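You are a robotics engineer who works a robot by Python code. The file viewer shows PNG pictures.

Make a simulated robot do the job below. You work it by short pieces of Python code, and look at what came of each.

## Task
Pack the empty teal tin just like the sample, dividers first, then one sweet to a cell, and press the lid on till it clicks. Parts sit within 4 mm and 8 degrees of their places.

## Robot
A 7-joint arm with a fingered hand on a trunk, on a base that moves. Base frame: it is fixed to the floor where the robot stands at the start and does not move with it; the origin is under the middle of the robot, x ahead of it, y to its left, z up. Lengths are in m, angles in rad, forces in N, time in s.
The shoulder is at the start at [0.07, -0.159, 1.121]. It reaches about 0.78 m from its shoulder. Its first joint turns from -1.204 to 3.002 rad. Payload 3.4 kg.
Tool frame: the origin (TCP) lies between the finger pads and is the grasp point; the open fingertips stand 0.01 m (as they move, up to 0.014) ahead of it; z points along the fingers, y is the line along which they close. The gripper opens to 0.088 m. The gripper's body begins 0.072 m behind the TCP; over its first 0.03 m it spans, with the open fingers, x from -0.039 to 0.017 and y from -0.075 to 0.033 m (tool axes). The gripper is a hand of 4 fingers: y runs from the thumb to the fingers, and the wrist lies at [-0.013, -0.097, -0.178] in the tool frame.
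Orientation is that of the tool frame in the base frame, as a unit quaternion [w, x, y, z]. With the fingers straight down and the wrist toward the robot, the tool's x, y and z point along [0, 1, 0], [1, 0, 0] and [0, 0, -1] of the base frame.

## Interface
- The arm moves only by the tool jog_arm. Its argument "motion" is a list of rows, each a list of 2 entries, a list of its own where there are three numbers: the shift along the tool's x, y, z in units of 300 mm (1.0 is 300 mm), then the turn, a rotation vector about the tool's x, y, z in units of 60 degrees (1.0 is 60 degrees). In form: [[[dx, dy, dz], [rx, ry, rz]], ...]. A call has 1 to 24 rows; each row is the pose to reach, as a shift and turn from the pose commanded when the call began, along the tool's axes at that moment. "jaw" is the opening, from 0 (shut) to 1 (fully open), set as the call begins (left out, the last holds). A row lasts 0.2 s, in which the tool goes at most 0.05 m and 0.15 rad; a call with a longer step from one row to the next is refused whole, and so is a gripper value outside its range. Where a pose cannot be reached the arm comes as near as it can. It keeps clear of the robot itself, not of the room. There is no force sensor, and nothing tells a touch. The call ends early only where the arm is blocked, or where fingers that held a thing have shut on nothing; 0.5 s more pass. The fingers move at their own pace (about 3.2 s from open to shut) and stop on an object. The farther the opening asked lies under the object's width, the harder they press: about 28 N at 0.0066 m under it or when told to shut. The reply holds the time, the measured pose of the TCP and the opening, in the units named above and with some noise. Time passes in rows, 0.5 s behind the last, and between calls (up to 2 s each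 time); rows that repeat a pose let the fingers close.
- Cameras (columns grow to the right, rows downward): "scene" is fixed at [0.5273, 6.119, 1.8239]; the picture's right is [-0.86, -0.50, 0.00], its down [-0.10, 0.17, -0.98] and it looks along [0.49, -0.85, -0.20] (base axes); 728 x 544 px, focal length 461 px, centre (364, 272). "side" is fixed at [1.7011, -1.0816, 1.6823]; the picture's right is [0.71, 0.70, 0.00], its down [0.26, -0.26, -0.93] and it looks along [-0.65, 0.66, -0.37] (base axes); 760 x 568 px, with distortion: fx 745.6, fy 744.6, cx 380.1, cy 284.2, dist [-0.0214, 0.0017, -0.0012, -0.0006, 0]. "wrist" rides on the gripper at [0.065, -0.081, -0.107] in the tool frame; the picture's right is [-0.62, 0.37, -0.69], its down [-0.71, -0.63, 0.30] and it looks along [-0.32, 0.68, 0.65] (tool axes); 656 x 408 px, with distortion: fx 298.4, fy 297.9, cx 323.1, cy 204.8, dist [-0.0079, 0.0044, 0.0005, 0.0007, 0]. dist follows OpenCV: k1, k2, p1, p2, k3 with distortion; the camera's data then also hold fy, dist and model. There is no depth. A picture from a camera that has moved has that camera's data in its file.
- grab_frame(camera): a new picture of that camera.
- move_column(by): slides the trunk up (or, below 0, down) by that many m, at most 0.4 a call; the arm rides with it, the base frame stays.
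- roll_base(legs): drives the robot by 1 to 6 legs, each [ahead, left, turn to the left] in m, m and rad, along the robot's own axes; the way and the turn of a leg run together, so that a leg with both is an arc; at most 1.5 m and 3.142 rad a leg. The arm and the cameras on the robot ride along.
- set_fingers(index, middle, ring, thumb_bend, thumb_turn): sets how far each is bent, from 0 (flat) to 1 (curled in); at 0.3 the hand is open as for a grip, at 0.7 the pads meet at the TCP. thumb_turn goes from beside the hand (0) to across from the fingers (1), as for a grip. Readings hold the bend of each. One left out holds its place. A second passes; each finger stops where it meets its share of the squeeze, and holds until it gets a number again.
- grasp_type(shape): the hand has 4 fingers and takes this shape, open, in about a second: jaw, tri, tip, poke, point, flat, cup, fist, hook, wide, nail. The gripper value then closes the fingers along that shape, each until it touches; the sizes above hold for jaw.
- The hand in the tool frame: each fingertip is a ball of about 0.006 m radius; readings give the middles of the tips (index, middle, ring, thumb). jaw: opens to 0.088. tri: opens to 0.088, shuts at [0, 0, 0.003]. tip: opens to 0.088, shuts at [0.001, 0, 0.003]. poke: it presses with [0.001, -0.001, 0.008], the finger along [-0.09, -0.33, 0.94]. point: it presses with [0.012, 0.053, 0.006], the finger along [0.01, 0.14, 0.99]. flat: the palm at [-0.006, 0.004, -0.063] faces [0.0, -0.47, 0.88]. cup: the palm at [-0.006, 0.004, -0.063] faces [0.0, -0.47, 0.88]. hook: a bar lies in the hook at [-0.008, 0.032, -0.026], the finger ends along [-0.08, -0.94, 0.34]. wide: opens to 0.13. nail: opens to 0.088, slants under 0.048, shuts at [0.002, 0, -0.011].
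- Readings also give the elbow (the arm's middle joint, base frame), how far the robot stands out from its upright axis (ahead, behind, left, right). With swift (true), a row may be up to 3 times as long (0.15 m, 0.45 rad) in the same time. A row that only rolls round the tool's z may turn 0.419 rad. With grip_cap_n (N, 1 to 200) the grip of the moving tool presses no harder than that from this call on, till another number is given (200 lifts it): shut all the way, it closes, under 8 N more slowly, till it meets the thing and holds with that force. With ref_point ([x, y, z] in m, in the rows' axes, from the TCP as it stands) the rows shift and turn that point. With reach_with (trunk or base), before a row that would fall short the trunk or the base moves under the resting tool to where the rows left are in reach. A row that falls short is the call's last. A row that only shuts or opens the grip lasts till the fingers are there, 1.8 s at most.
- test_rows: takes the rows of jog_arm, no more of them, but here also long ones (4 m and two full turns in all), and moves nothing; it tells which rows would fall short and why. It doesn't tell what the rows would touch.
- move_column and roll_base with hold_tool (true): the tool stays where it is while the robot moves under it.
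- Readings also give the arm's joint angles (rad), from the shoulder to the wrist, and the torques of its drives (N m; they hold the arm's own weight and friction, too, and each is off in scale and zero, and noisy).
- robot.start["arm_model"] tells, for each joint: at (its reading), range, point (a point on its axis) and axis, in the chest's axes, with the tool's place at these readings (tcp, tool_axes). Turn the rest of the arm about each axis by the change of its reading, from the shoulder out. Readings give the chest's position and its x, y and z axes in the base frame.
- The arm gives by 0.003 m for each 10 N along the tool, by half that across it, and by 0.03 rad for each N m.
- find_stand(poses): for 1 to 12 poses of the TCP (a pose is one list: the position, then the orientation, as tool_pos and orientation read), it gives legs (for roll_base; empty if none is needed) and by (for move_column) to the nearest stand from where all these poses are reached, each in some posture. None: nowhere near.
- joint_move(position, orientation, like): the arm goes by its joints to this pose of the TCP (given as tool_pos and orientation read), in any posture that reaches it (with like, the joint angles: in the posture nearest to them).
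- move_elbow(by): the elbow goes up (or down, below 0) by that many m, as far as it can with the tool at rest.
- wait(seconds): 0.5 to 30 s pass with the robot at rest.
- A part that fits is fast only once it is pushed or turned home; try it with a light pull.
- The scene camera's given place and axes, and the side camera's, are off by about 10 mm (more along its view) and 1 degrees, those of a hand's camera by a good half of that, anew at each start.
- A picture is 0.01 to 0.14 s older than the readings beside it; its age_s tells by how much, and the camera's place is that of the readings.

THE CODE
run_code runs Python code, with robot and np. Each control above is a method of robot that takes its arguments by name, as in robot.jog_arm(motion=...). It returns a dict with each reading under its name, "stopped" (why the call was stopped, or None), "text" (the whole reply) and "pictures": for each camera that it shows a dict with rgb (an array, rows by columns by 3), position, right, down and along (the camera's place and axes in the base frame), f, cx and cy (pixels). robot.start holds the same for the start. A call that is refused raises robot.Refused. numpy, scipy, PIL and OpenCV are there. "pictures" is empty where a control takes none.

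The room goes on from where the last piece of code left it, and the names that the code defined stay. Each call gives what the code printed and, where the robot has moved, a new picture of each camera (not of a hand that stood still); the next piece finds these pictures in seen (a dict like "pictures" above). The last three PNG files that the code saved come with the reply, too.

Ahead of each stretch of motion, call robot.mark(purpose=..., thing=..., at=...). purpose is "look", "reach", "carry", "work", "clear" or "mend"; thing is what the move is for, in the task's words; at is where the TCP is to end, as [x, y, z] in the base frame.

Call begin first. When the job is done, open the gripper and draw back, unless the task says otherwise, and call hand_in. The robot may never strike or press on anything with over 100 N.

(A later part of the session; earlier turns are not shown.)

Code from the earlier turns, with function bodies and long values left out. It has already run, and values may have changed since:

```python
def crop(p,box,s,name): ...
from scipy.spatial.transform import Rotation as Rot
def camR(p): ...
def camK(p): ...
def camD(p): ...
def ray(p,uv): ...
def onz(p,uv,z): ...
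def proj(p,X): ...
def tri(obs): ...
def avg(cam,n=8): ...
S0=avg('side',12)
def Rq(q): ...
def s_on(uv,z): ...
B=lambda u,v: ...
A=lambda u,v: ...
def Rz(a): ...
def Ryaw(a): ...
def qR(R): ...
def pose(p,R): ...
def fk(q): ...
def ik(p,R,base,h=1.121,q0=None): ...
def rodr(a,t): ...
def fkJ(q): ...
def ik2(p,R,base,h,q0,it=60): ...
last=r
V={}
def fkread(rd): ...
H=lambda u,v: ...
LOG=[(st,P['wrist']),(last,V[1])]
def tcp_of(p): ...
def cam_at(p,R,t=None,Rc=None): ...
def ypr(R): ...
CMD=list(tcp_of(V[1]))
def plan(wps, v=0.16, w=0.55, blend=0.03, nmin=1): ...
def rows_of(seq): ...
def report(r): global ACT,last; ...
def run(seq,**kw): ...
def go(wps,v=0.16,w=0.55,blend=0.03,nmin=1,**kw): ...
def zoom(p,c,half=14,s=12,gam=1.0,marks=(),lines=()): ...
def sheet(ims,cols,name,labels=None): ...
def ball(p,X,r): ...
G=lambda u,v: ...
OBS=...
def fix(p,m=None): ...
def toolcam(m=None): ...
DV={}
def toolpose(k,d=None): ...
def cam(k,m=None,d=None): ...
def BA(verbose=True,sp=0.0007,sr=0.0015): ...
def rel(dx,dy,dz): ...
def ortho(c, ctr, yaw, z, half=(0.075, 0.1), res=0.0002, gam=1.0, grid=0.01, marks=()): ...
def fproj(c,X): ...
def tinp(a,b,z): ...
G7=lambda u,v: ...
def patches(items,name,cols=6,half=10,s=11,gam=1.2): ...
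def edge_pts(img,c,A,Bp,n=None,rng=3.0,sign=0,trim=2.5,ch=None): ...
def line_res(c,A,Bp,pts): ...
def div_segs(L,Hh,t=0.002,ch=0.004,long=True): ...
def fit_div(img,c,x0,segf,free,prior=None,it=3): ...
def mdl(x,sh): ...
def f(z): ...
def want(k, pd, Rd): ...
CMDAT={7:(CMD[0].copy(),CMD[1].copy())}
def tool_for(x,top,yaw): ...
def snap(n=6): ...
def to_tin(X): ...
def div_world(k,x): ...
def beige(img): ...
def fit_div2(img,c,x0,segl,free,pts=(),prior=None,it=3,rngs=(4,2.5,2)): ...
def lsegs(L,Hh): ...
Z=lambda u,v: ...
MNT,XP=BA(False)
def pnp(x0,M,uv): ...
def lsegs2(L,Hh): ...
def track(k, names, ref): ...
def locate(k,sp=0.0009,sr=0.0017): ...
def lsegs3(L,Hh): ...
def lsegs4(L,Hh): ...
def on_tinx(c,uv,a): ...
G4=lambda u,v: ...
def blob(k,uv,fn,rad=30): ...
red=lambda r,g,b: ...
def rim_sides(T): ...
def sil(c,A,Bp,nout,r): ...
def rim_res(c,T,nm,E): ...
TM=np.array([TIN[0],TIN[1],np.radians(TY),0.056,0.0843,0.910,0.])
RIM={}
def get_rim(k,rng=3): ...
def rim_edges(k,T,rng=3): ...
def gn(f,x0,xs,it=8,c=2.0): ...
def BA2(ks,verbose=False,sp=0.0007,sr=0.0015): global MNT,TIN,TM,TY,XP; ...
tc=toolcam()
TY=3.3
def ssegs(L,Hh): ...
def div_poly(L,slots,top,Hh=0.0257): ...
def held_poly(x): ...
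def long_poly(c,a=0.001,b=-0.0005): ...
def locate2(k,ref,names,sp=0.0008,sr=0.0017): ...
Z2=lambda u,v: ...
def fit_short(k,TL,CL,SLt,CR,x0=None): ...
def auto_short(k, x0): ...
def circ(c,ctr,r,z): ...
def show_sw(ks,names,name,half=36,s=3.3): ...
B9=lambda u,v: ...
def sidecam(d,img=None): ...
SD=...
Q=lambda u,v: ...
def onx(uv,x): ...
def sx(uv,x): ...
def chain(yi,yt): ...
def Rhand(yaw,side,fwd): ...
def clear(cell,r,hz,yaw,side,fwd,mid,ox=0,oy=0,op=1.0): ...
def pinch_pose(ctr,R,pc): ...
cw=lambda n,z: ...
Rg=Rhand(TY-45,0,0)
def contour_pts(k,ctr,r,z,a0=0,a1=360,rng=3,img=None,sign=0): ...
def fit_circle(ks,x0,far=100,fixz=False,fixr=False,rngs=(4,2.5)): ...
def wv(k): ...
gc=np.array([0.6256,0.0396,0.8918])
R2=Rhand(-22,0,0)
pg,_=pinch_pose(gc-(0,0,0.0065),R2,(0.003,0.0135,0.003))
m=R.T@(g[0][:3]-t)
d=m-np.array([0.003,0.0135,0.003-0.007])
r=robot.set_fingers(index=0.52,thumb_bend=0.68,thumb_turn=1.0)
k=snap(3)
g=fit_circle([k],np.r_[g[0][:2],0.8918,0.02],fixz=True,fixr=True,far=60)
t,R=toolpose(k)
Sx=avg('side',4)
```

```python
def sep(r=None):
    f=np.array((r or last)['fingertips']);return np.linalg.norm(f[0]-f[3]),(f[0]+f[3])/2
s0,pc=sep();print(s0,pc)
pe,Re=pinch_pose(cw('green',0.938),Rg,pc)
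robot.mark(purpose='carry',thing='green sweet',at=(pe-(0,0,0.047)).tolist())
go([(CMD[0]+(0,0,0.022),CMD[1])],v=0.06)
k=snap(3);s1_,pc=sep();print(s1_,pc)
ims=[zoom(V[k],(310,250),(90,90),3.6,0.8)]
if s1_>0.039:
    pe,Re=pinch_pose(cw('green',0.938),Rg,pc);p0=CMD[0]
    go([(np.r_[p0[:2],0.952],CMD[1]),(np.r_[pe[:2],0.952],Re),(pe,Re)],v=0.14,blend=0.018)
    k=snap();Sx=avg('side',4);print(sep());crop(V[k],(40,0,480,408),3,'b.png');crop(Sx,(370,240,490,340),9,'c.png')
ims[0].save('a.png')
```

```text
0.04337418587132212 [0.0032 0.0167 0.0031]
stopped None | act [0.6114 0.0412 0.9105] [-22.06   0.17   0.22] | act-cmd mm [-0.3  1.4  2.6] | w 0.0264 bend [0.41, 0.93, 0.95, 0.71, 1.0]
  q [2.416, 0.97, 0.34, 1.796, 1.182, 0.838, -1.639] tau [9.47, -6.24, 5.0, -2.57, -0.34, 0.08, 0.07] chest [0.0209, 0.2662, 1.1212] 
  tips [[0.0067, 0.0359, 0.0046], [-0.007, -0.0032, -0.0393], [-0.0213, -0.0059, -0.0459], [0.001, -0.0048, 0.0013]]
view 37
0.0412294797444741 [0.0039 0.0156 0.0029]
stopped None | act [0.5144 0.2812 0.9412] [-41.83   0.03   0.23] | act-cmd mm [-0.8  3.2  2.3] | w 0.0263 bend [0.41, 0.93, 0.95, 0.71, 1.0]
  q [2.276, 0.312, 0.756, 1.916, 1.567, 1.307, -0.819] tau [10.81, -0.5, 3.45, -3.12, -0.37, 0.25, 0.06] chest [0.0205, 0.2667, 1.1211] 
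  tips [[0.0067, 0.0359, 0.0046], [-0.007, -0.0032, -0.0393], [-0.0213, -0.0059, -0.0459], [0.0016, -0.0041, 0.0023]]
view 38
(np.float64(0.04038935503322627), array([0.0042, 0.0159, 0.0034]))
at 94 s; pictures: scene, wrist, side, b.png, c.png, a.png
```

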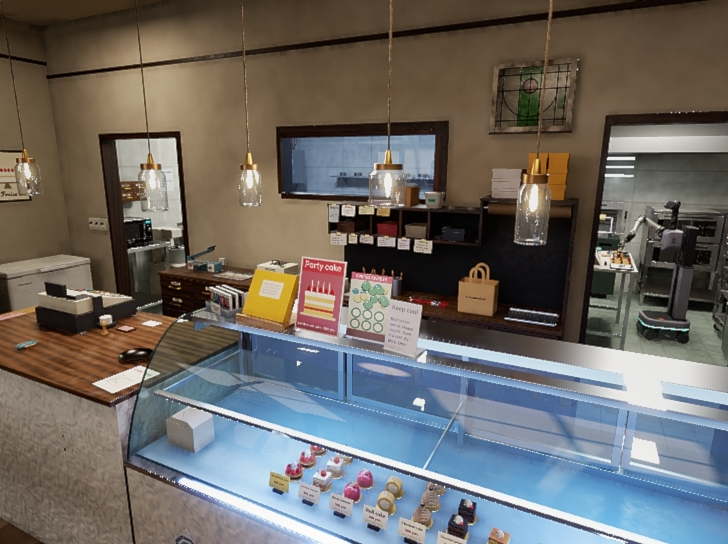

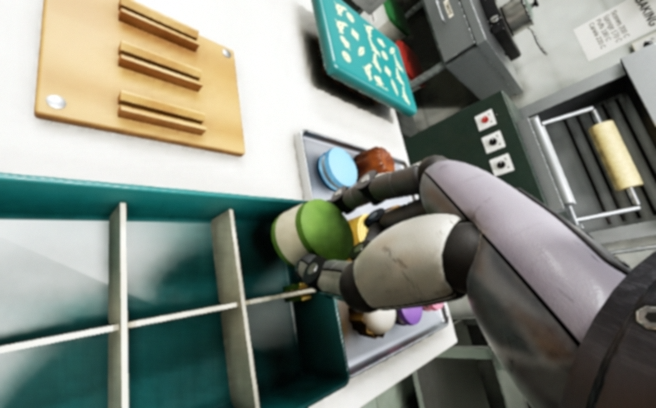

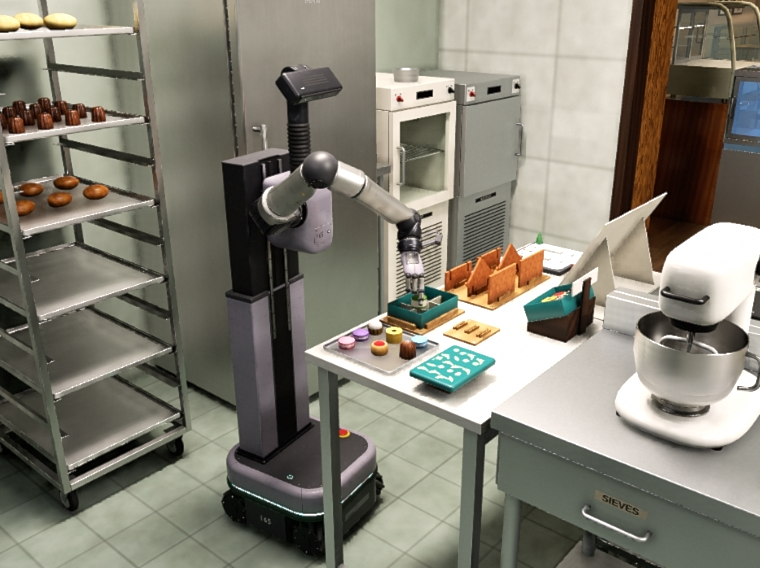

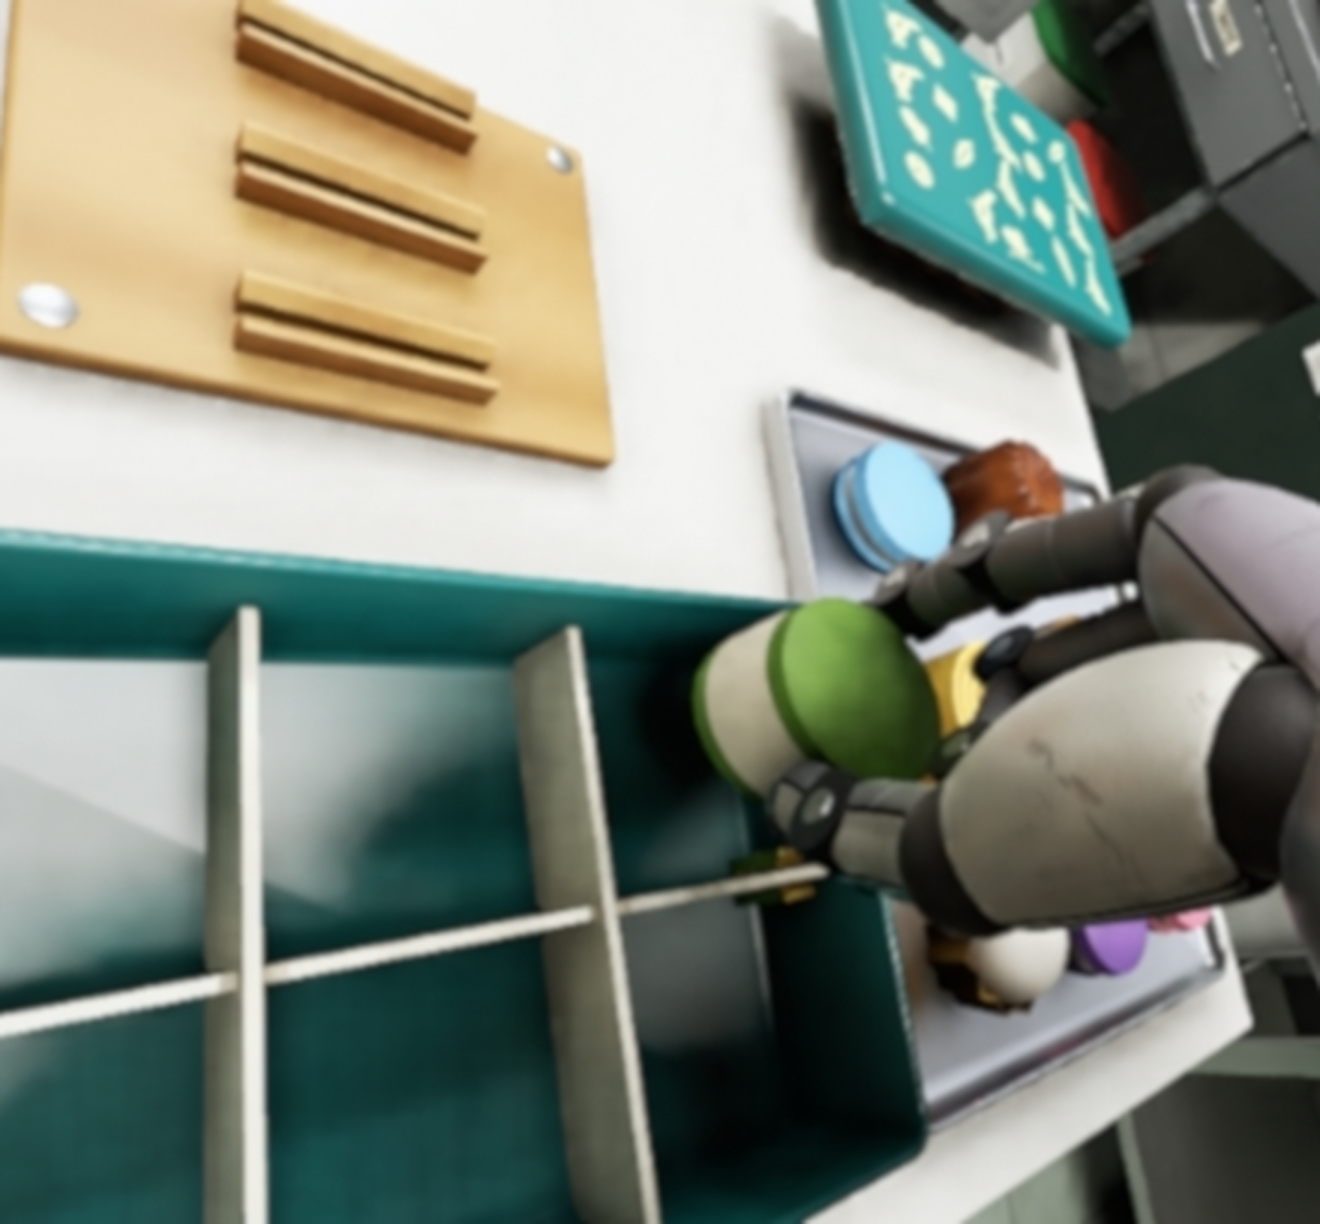

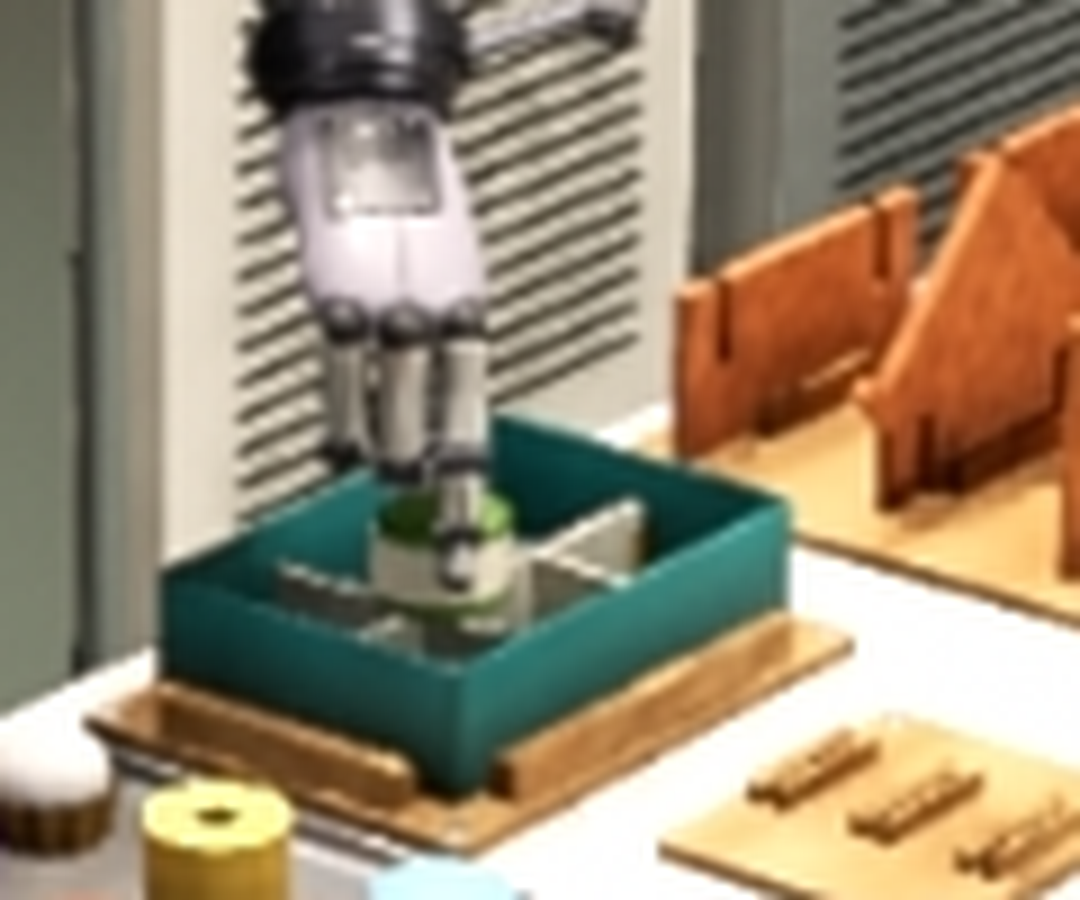

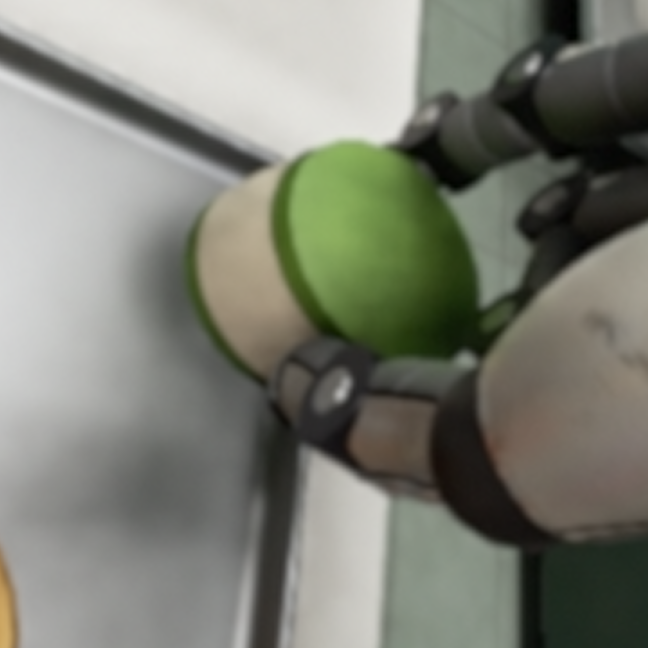

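```python
OBS['rackS'][38]=G4(48,305);OBS['rackNR'][38]=G4(613,463)
XP['blue']=XP['_blue'];
XP['xL']=tinp(0.0001,0.0277,0.8985);XP['xR']=tinp(0.0,-0.0279,0.8985)
locate(38);get_rim(38,3);locate2(38,16,[])
c=cam(38);print('cross',to_tin(onz(c,[G4(252,977),G4(607,910),G4(250,606),G4(574,627),G4(825,872),G4(257,1215),G4(651,1215)],0.8985)))
def rot_of(x): return Rot.from_rotvec((x[3],x[4],0)).as_matrix()
def ring(x,r,d,a): return x[:3]+np.c_[r*np.cos(a),r*np.sin(a),0*a+d]@rot_of(x).T
def fit_rings(picks,x0,sig=(0.003,0.003,0.003,0.3,0.3)):
    aa=np.linspace(0,2*np.pi,361)
    def f(x):
        out=[(x-x0)/sig]
        for r,d,U in picks:
            C=fproj(tc,ring(x,r,d,aa));U=np.array(U);i=np.argmin(((C[None,:-1]-U[:,None])**2).sum(2),1);T_=C[i+1]-C[i];T_/=np.linalg.norm(T_,axis=1,keepdims=True);e=U-C[i];out.append((e[:,0]*T_[:,1]-e[:,1]*T_[:,0])/0.5)
        return np.concatenate(out)
    x,sd,r=gn(f,x0,np.array([1e-3]*3+[1e-2]*2));print('held',x,'sd',sd,'res',(r[5:]*0.5).round(1));return x,[fproj(tc,ring(x,r,d,aa[::6])) for r,d,U in picks]
zoom(V[38],(315,240),(60,55),9,0.8).save('a.png')
zoom(V[30],(315,240),(60,55),9,0.8).save('b.png')
```

```text
DV [-0.2  0.1  0.9 -0.2 -0.2  0.3] rms 0.17279844899050412 true-cmd [-1.   3.3  3.2]

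DV [-0.2  0.1  0.9 -0.2 -0.2  0.3] rms 0.17279844899050412 true-cmd [-1.   3.3  3.2]
DV [ 0.   0.1  0.9 -0.6  0.1  0.8] true-cmd [-0.8  3.3  3.2] {'far': (101, -0.08), 'near': (10, -0.02), 'right': (7, 0.02)}
cross [[-0.0004  0.0276  0.8985]
 [-0.0005 -0.0274  0.8985]
 [ 0.0542  0.0277  0.8985]
 [ 0.0535 -0.0265  0.8985]
 [-0.0014 -0.0817  0.8985]
 [-0.0301  0.0272  0.8985]
 [-0.051  -0.0296  0.8985]]
at 94 s; pictures: a.png, b.png
```

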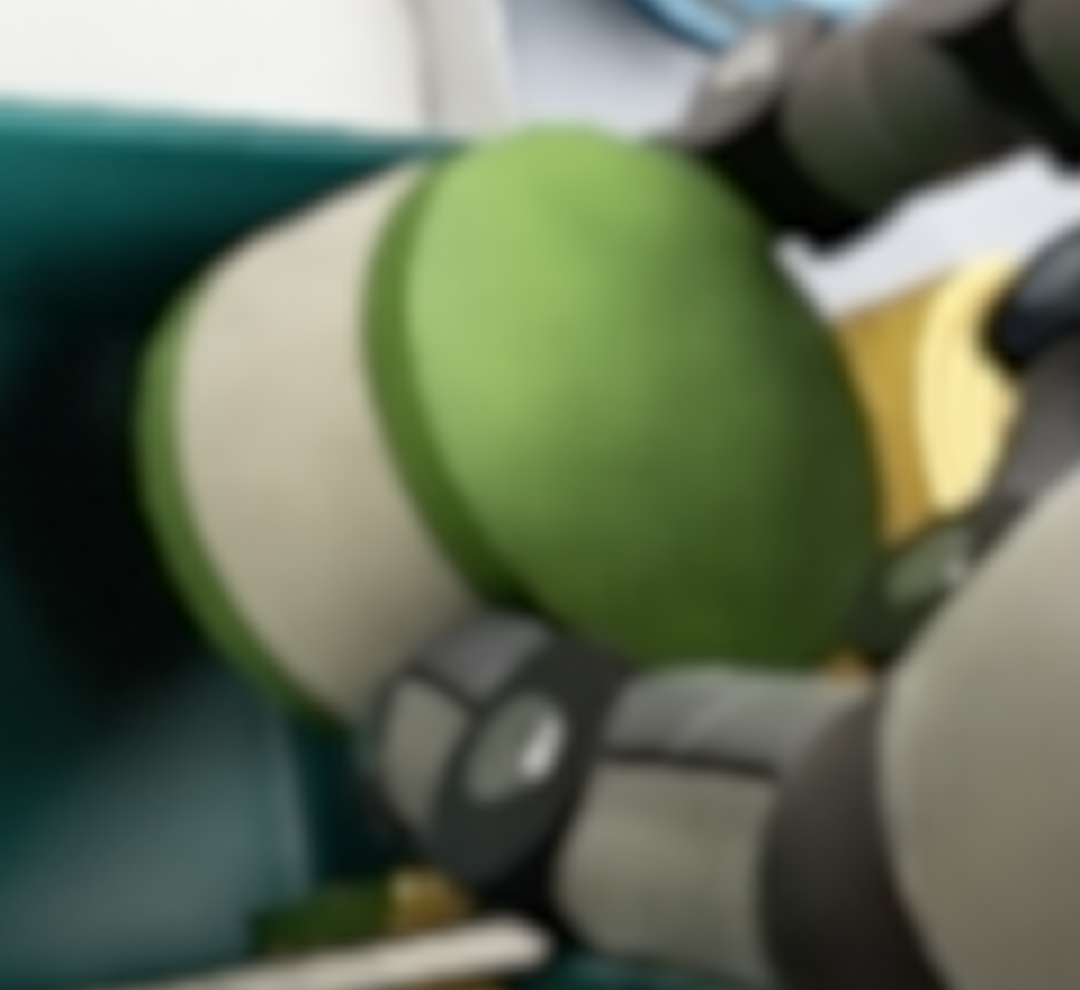

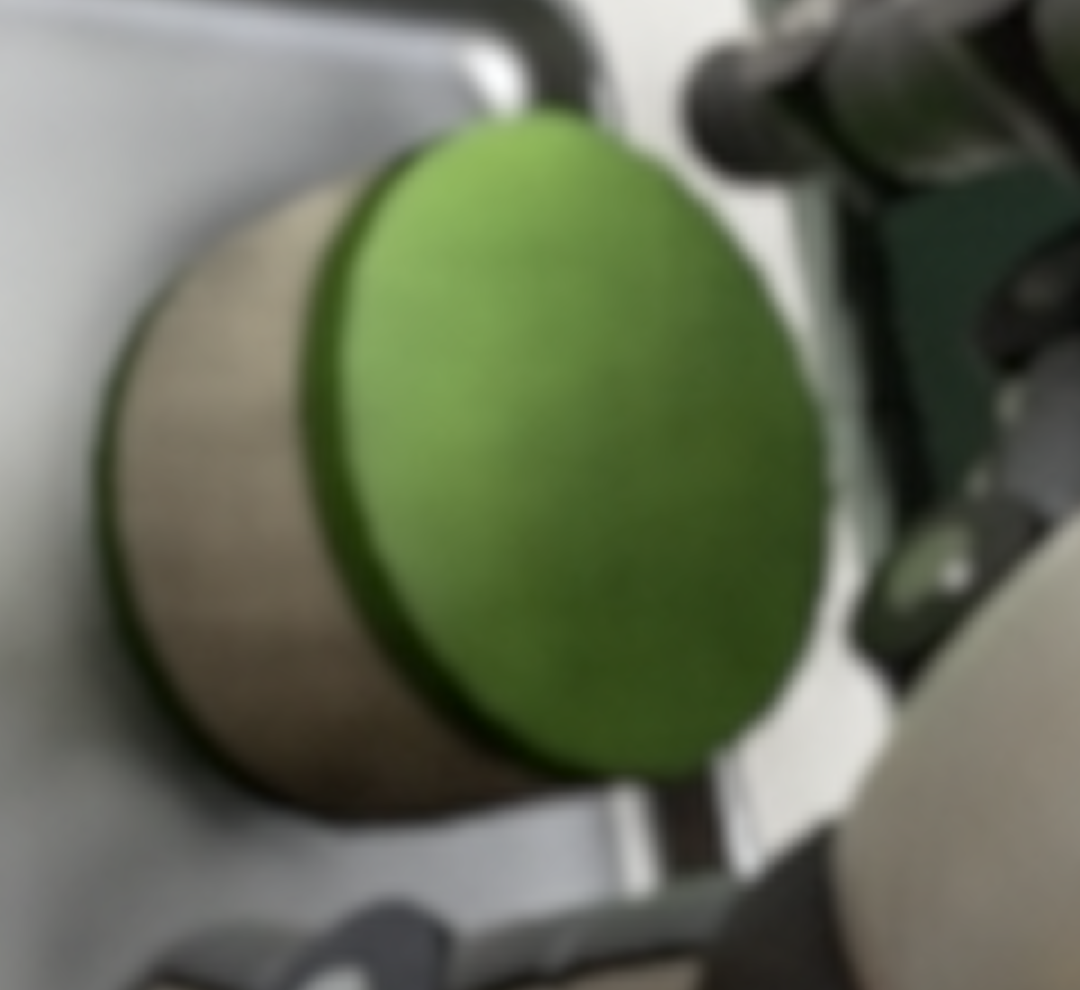

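```python
Z9=lambda L:[np.array((255+u/9,185+v/9)) for u,v in L]
x30,_=fit_rings([(0.02,0,Z9([(540,106),(640,148),(730,232),(800,360),(828,480),(815,610),(760,725),(680,776),(342,380),(365,240),(420,155),(370,540),(440,660)])),(0.0195,0.0235,Z9([(97,500),(112,380),(145,315),(125,650),(200,765)]))],np.array([0.0054,0.0144,-0.0017,0,0]))
xg,Ls=fit_rings([(0.02,0,Z9([(560,124),(660,148),(740,210),(790,280),(850,385),(880,510),(850,635),(408,320),(420,210),(425,440),(480,545)])),(0.0195,0.0235,Z9([(137,430),(150,345),(155,545),(205,640),(270,700)]))],np.array([0.003,0.017,-0.004,0,0]))
t,R=toolpose(38);print('top',to_tin(R@xg[:3]+t),'bottom',to_tin(R@(xg[:3]+rot_of(xg)@(0,0,0.0235))+t),'tilt',np.degrees(xg[3:]),'tips',to_tin(wv(38)))
zoom(V[38],(315,240),(60,55),9,0.8,[],Ls).save('a.png')
```

```text
held [ 0.0049  0.0145 -0.0018  0.0153  0.0253] sd [0.0002 0.0003 0.0004 0.0094 0.0095] res [ 0.8  0.   0.1  0.1  0.2 -0.5 -0.4 -0.1 -0.1 -0.2 -0.1  0.3 -0.2 -0.4 -0.4 -0.5  0.5  1. ]
held [ 0.0031  0.0191 -0.0018  0.1283 -0.0244] sd [0.0003 0.0005 0.0006 0.0109 0.0121] res [-2.5 -0.8  0.  -0.1  0.9  1.3 -0.4 -0.3 -0.4  0.6 -0.1  1.7  2.5  0.6 -1.  -3.4]
top [ 0.029  -0.057   0.9438] bottom [ 0.0264 -0.0551  0.9205] tilt [ 7.3493 -1.3961] tips [[ 0.0434 -0.0662  0.9374]
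 [ 0.0061 -0.0483  0.9813]
 [-0.0059 -0.0566  0.9879]
 [ 0.0115 -0.0415  0.9398]]
at 94 s; pictures: a.png
```

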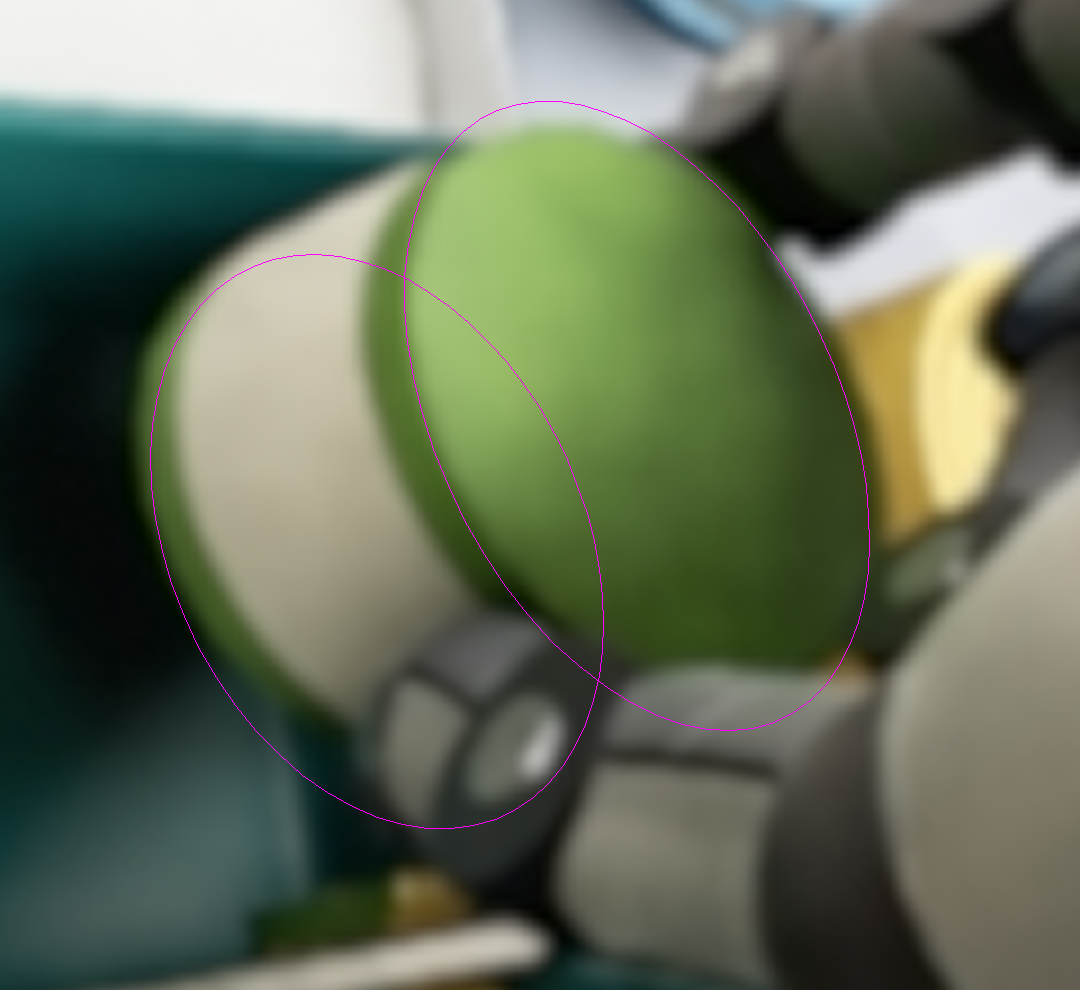

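```python
s_,pc=sep();Rp=Rhand(TY-52,0,0)
def place_cmd(k,ctr,R,pc): return want(k,np.array(ctr)-R@np.array(pc),R)
w1=place_cmd(38,cw('green',0.928),Rp,pc);w2=place_cmd(38,cw('green',0.8912),Rp,pc)
go([w1,w2],v=0.055,w=0.4,blend=0.004)
k=snap(3);ims=[zoom(V[k],(300,250),(110,110),3,0.7)]
r=robot.set_fingers(index=0.36,thumb_bend=0.635,thumb_turn=1.0);report(r);print(sep())
k=snap(4);ims.append(zoom(V[k],(300,250),(110,110),3,0.7));sheet(ims,2,'a.png');Sx=avg('side',4);crop(Sx,(370,240,490,340),9,'c.png')
```

```text
stopped None | act [0.515  0.2802 0.8946] [-48.47  -0.08  -0.03] | act-cmd mm [-1.6  2.1  3.1] | w 0.0264 bend [0.41, 0.93, 0.95, 0.71, 1.0]
  q [2.155, 0.239, 0.716, 1.845, 1.557, 1.299, -0.675] tau [9.99, -0.44, 3.04, -2.79, -0.13, 0.13, 0.04] chest [0.0209, 0.2671, 1.1204] 
  tips [[0.0067, 0.0359, 0.0046], [-0.007, -0.0032, -0.0393], [-0.0213, -0.0059, -0.0459], [0.0016, -0.0041, 0.0023]]
view 39
stopped None | act [0.5165 0.2802 0.8939] [-48.46   0.06   0.06] | act-cmd mm [-0.2  2.   2.4] | w 0.0384 bend [0.35, 0.93, 0.95, 0.65, 1.0]
  q [2.154, 0.239, 0.716, 1.843, 1.557, 1.297, -0.675] tau [11.26, 0.09, 3.14, -2.31, 0.03, 0.47, -0.06] chest [0.0208, 0.267, 1.1205] 
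  tips [[0.0057, 0.0413, 0.0048], [-0.007, -0.0032, -0.0393], [-0.0213, -0.0059, -0.0459], [-0.0009, -0.0121, 0.0019]]
(np.float64(0.053884413330758274), array([0.0024, 0.0146, 0.0033]))
view 40
at 98 s; pictures: scene, wrist, side, a.png, c.png
```

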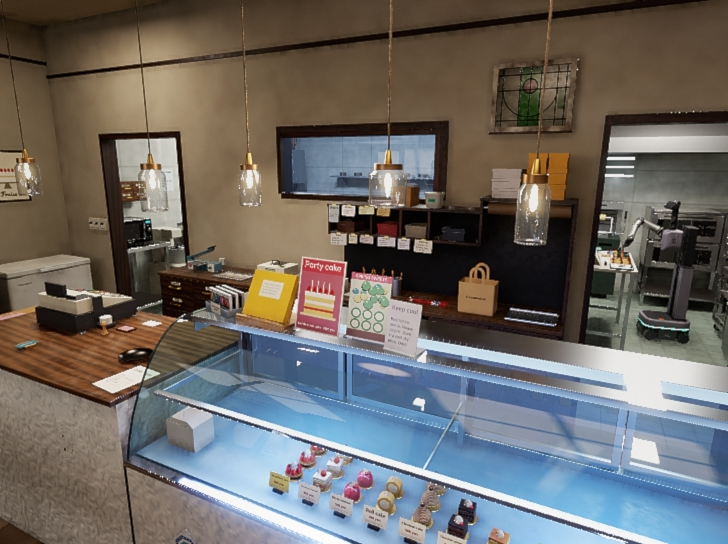

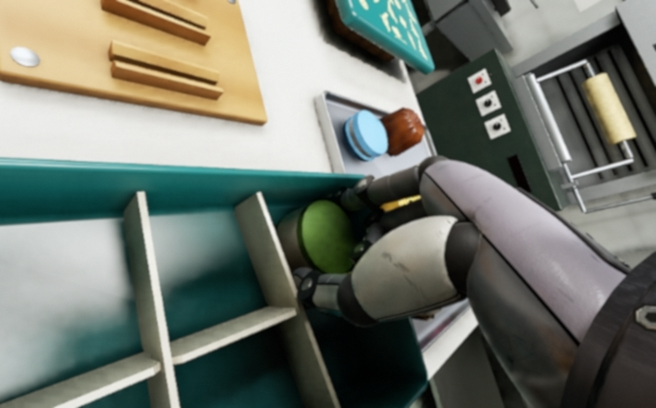

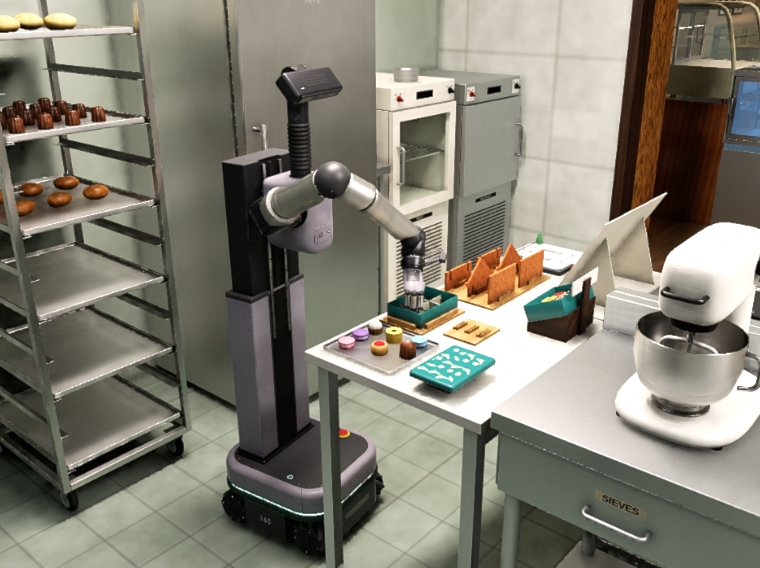

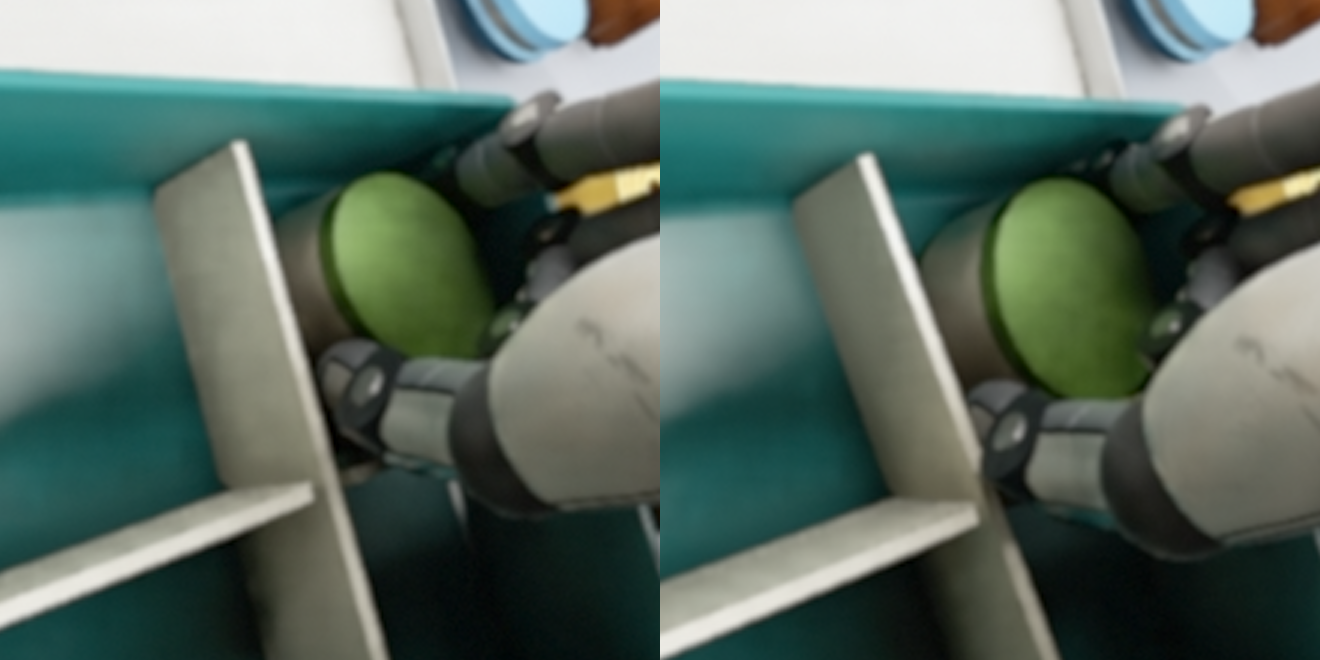

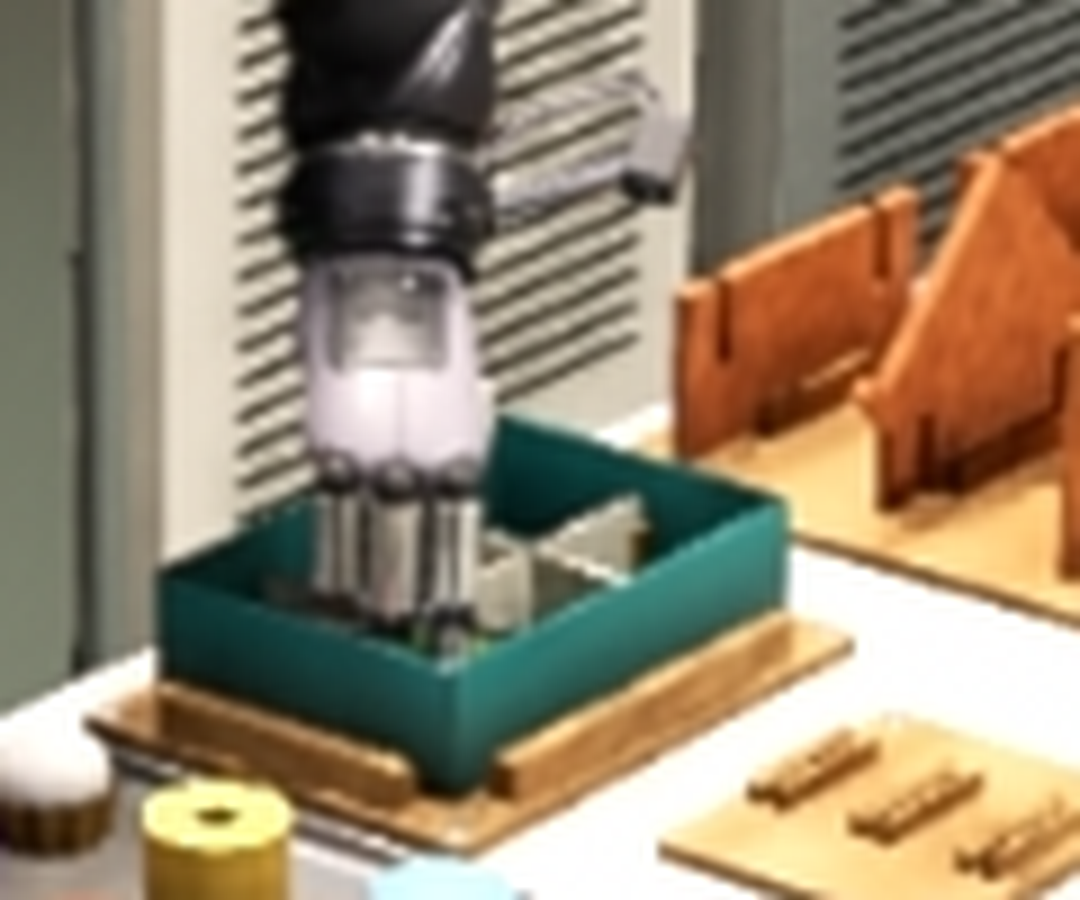

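```python
robot.mark(purpose='clear',thing='green sweet',at=(CMD[0]+(0,0,0.04)).tolist())
go([(CMD[0]+(0,0.0008,0.042),CMD[1])],v=0.06,grip_cap_n=8)
k=snap();Sx=avg('side',4)
def loc3(k):
    track(k,['rackS','rackNR'],38)
    if sum(k in OBS[n] for n in OBS):locate(k)
    get_rim(k,3);ns=[n for n in OBS if k in OBS[n] and n in XP]
    def f(d):
        c=cam(k,None,d);return np.concatenate([d[:3]/0.0008,d[3:]/0.0017]+[(fproj(c,XP[n])-OBS[n][k])/0.5 for n in ns]+[rim_res(c,TM,nm,E)/0.3/np.sqrt(len(E)/4) for nm,E in RIM[k].items()])
    DV[k],sd,r=gn(f,DV.get(k,np.zeros(6)),np.full(6,1e-3));print('DV',(DV[k]*1e3).round(1),'true-cmd',((toolpose(k)[0]-CMDAT[k][0])*1e3).round(1))
loc3(k)
g=fit_circle([k],np.r_[cw('green',0.896),0.02],fixz=True,far=100,rngs=(6,3,2));print(g,to_tin(g[0][:3]))
def grid_lines(c,z=0.8985): return [fproj(c,np.linspace(tinp(*a,z),tinp(*b,z),20)) for a,b in (((0,-.082),(0,.04)),((-.04,.0277),(.054,.0277)),((-.054,-.0277),(.054,-.0277)))]
zoom(V[k],(270,250),(120,110),5,0.7,[],[circ(cam(k),g[0],g[0][3],g[0][2]),circ(cam(k),g[0],0.0195,0.8725)]+grid_lines(cam(k))).save('a.png');crop(Sx,(370,250,490,340),9,'c.png')
sheet([zoom(V[j],fproj(cam(j),XP['_white']-(0,0,0.005)),30,8,0.7) for j in (16,24,25)]+[zoom(S0,fproj(sidecam(SD),XP['_white']-(0,0,0.005)),12,20,0.8),zoom(V[3],(283,158),30,8,0.8),zoom(V[4],(238,25),40,6,0.8)],3,'b.png')
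```

```text
stopped None | act [0.5169 0.2807 0.9361] [-48.44   0.01  -0.01] | act-cmd mm [0.3 1.7 2.7] | w 0.0384 bend [0.37, 0.93, 0.95, 0.63, 1.0]
  q [2.243, 0.274, 0.757, 1.855, 1.625, 1.351, -0.752] tau [11.5, -0.33, 3.57, -3.42, -0.26, 0.34, 0.03] chest [0.0205, 0.2668, 1.1205] 
  tips [[0.0046, 0.0389, 0.0045], [-0.007, -0.0032, -0.0393], [-0.0213, -0.0059, -0.0459], [-0.0002, -0.014, 0.0019]]
view 41
rackS 0.91 [3.4 0.6]; rackNR 1.0 [0.8 1. ]; 
DV [-0.2  1.   0.8 -0.4 -0.2  1.4] rms 0.33254502073752534 true-cmd [0.  2.7 3.4]
DV [ 0.7  1.2 -0.5 -0.3  1.9  0.3] true-cmd [1.  2.9 2.1]
(array([0.5287, 0.2689, 0.896 , 0.0209]), 0.46) [ 0.0268 -0.0587  0.896 ]
at 100 s; pictures: scene, wrist, side, a.png, c.png, b.png
```

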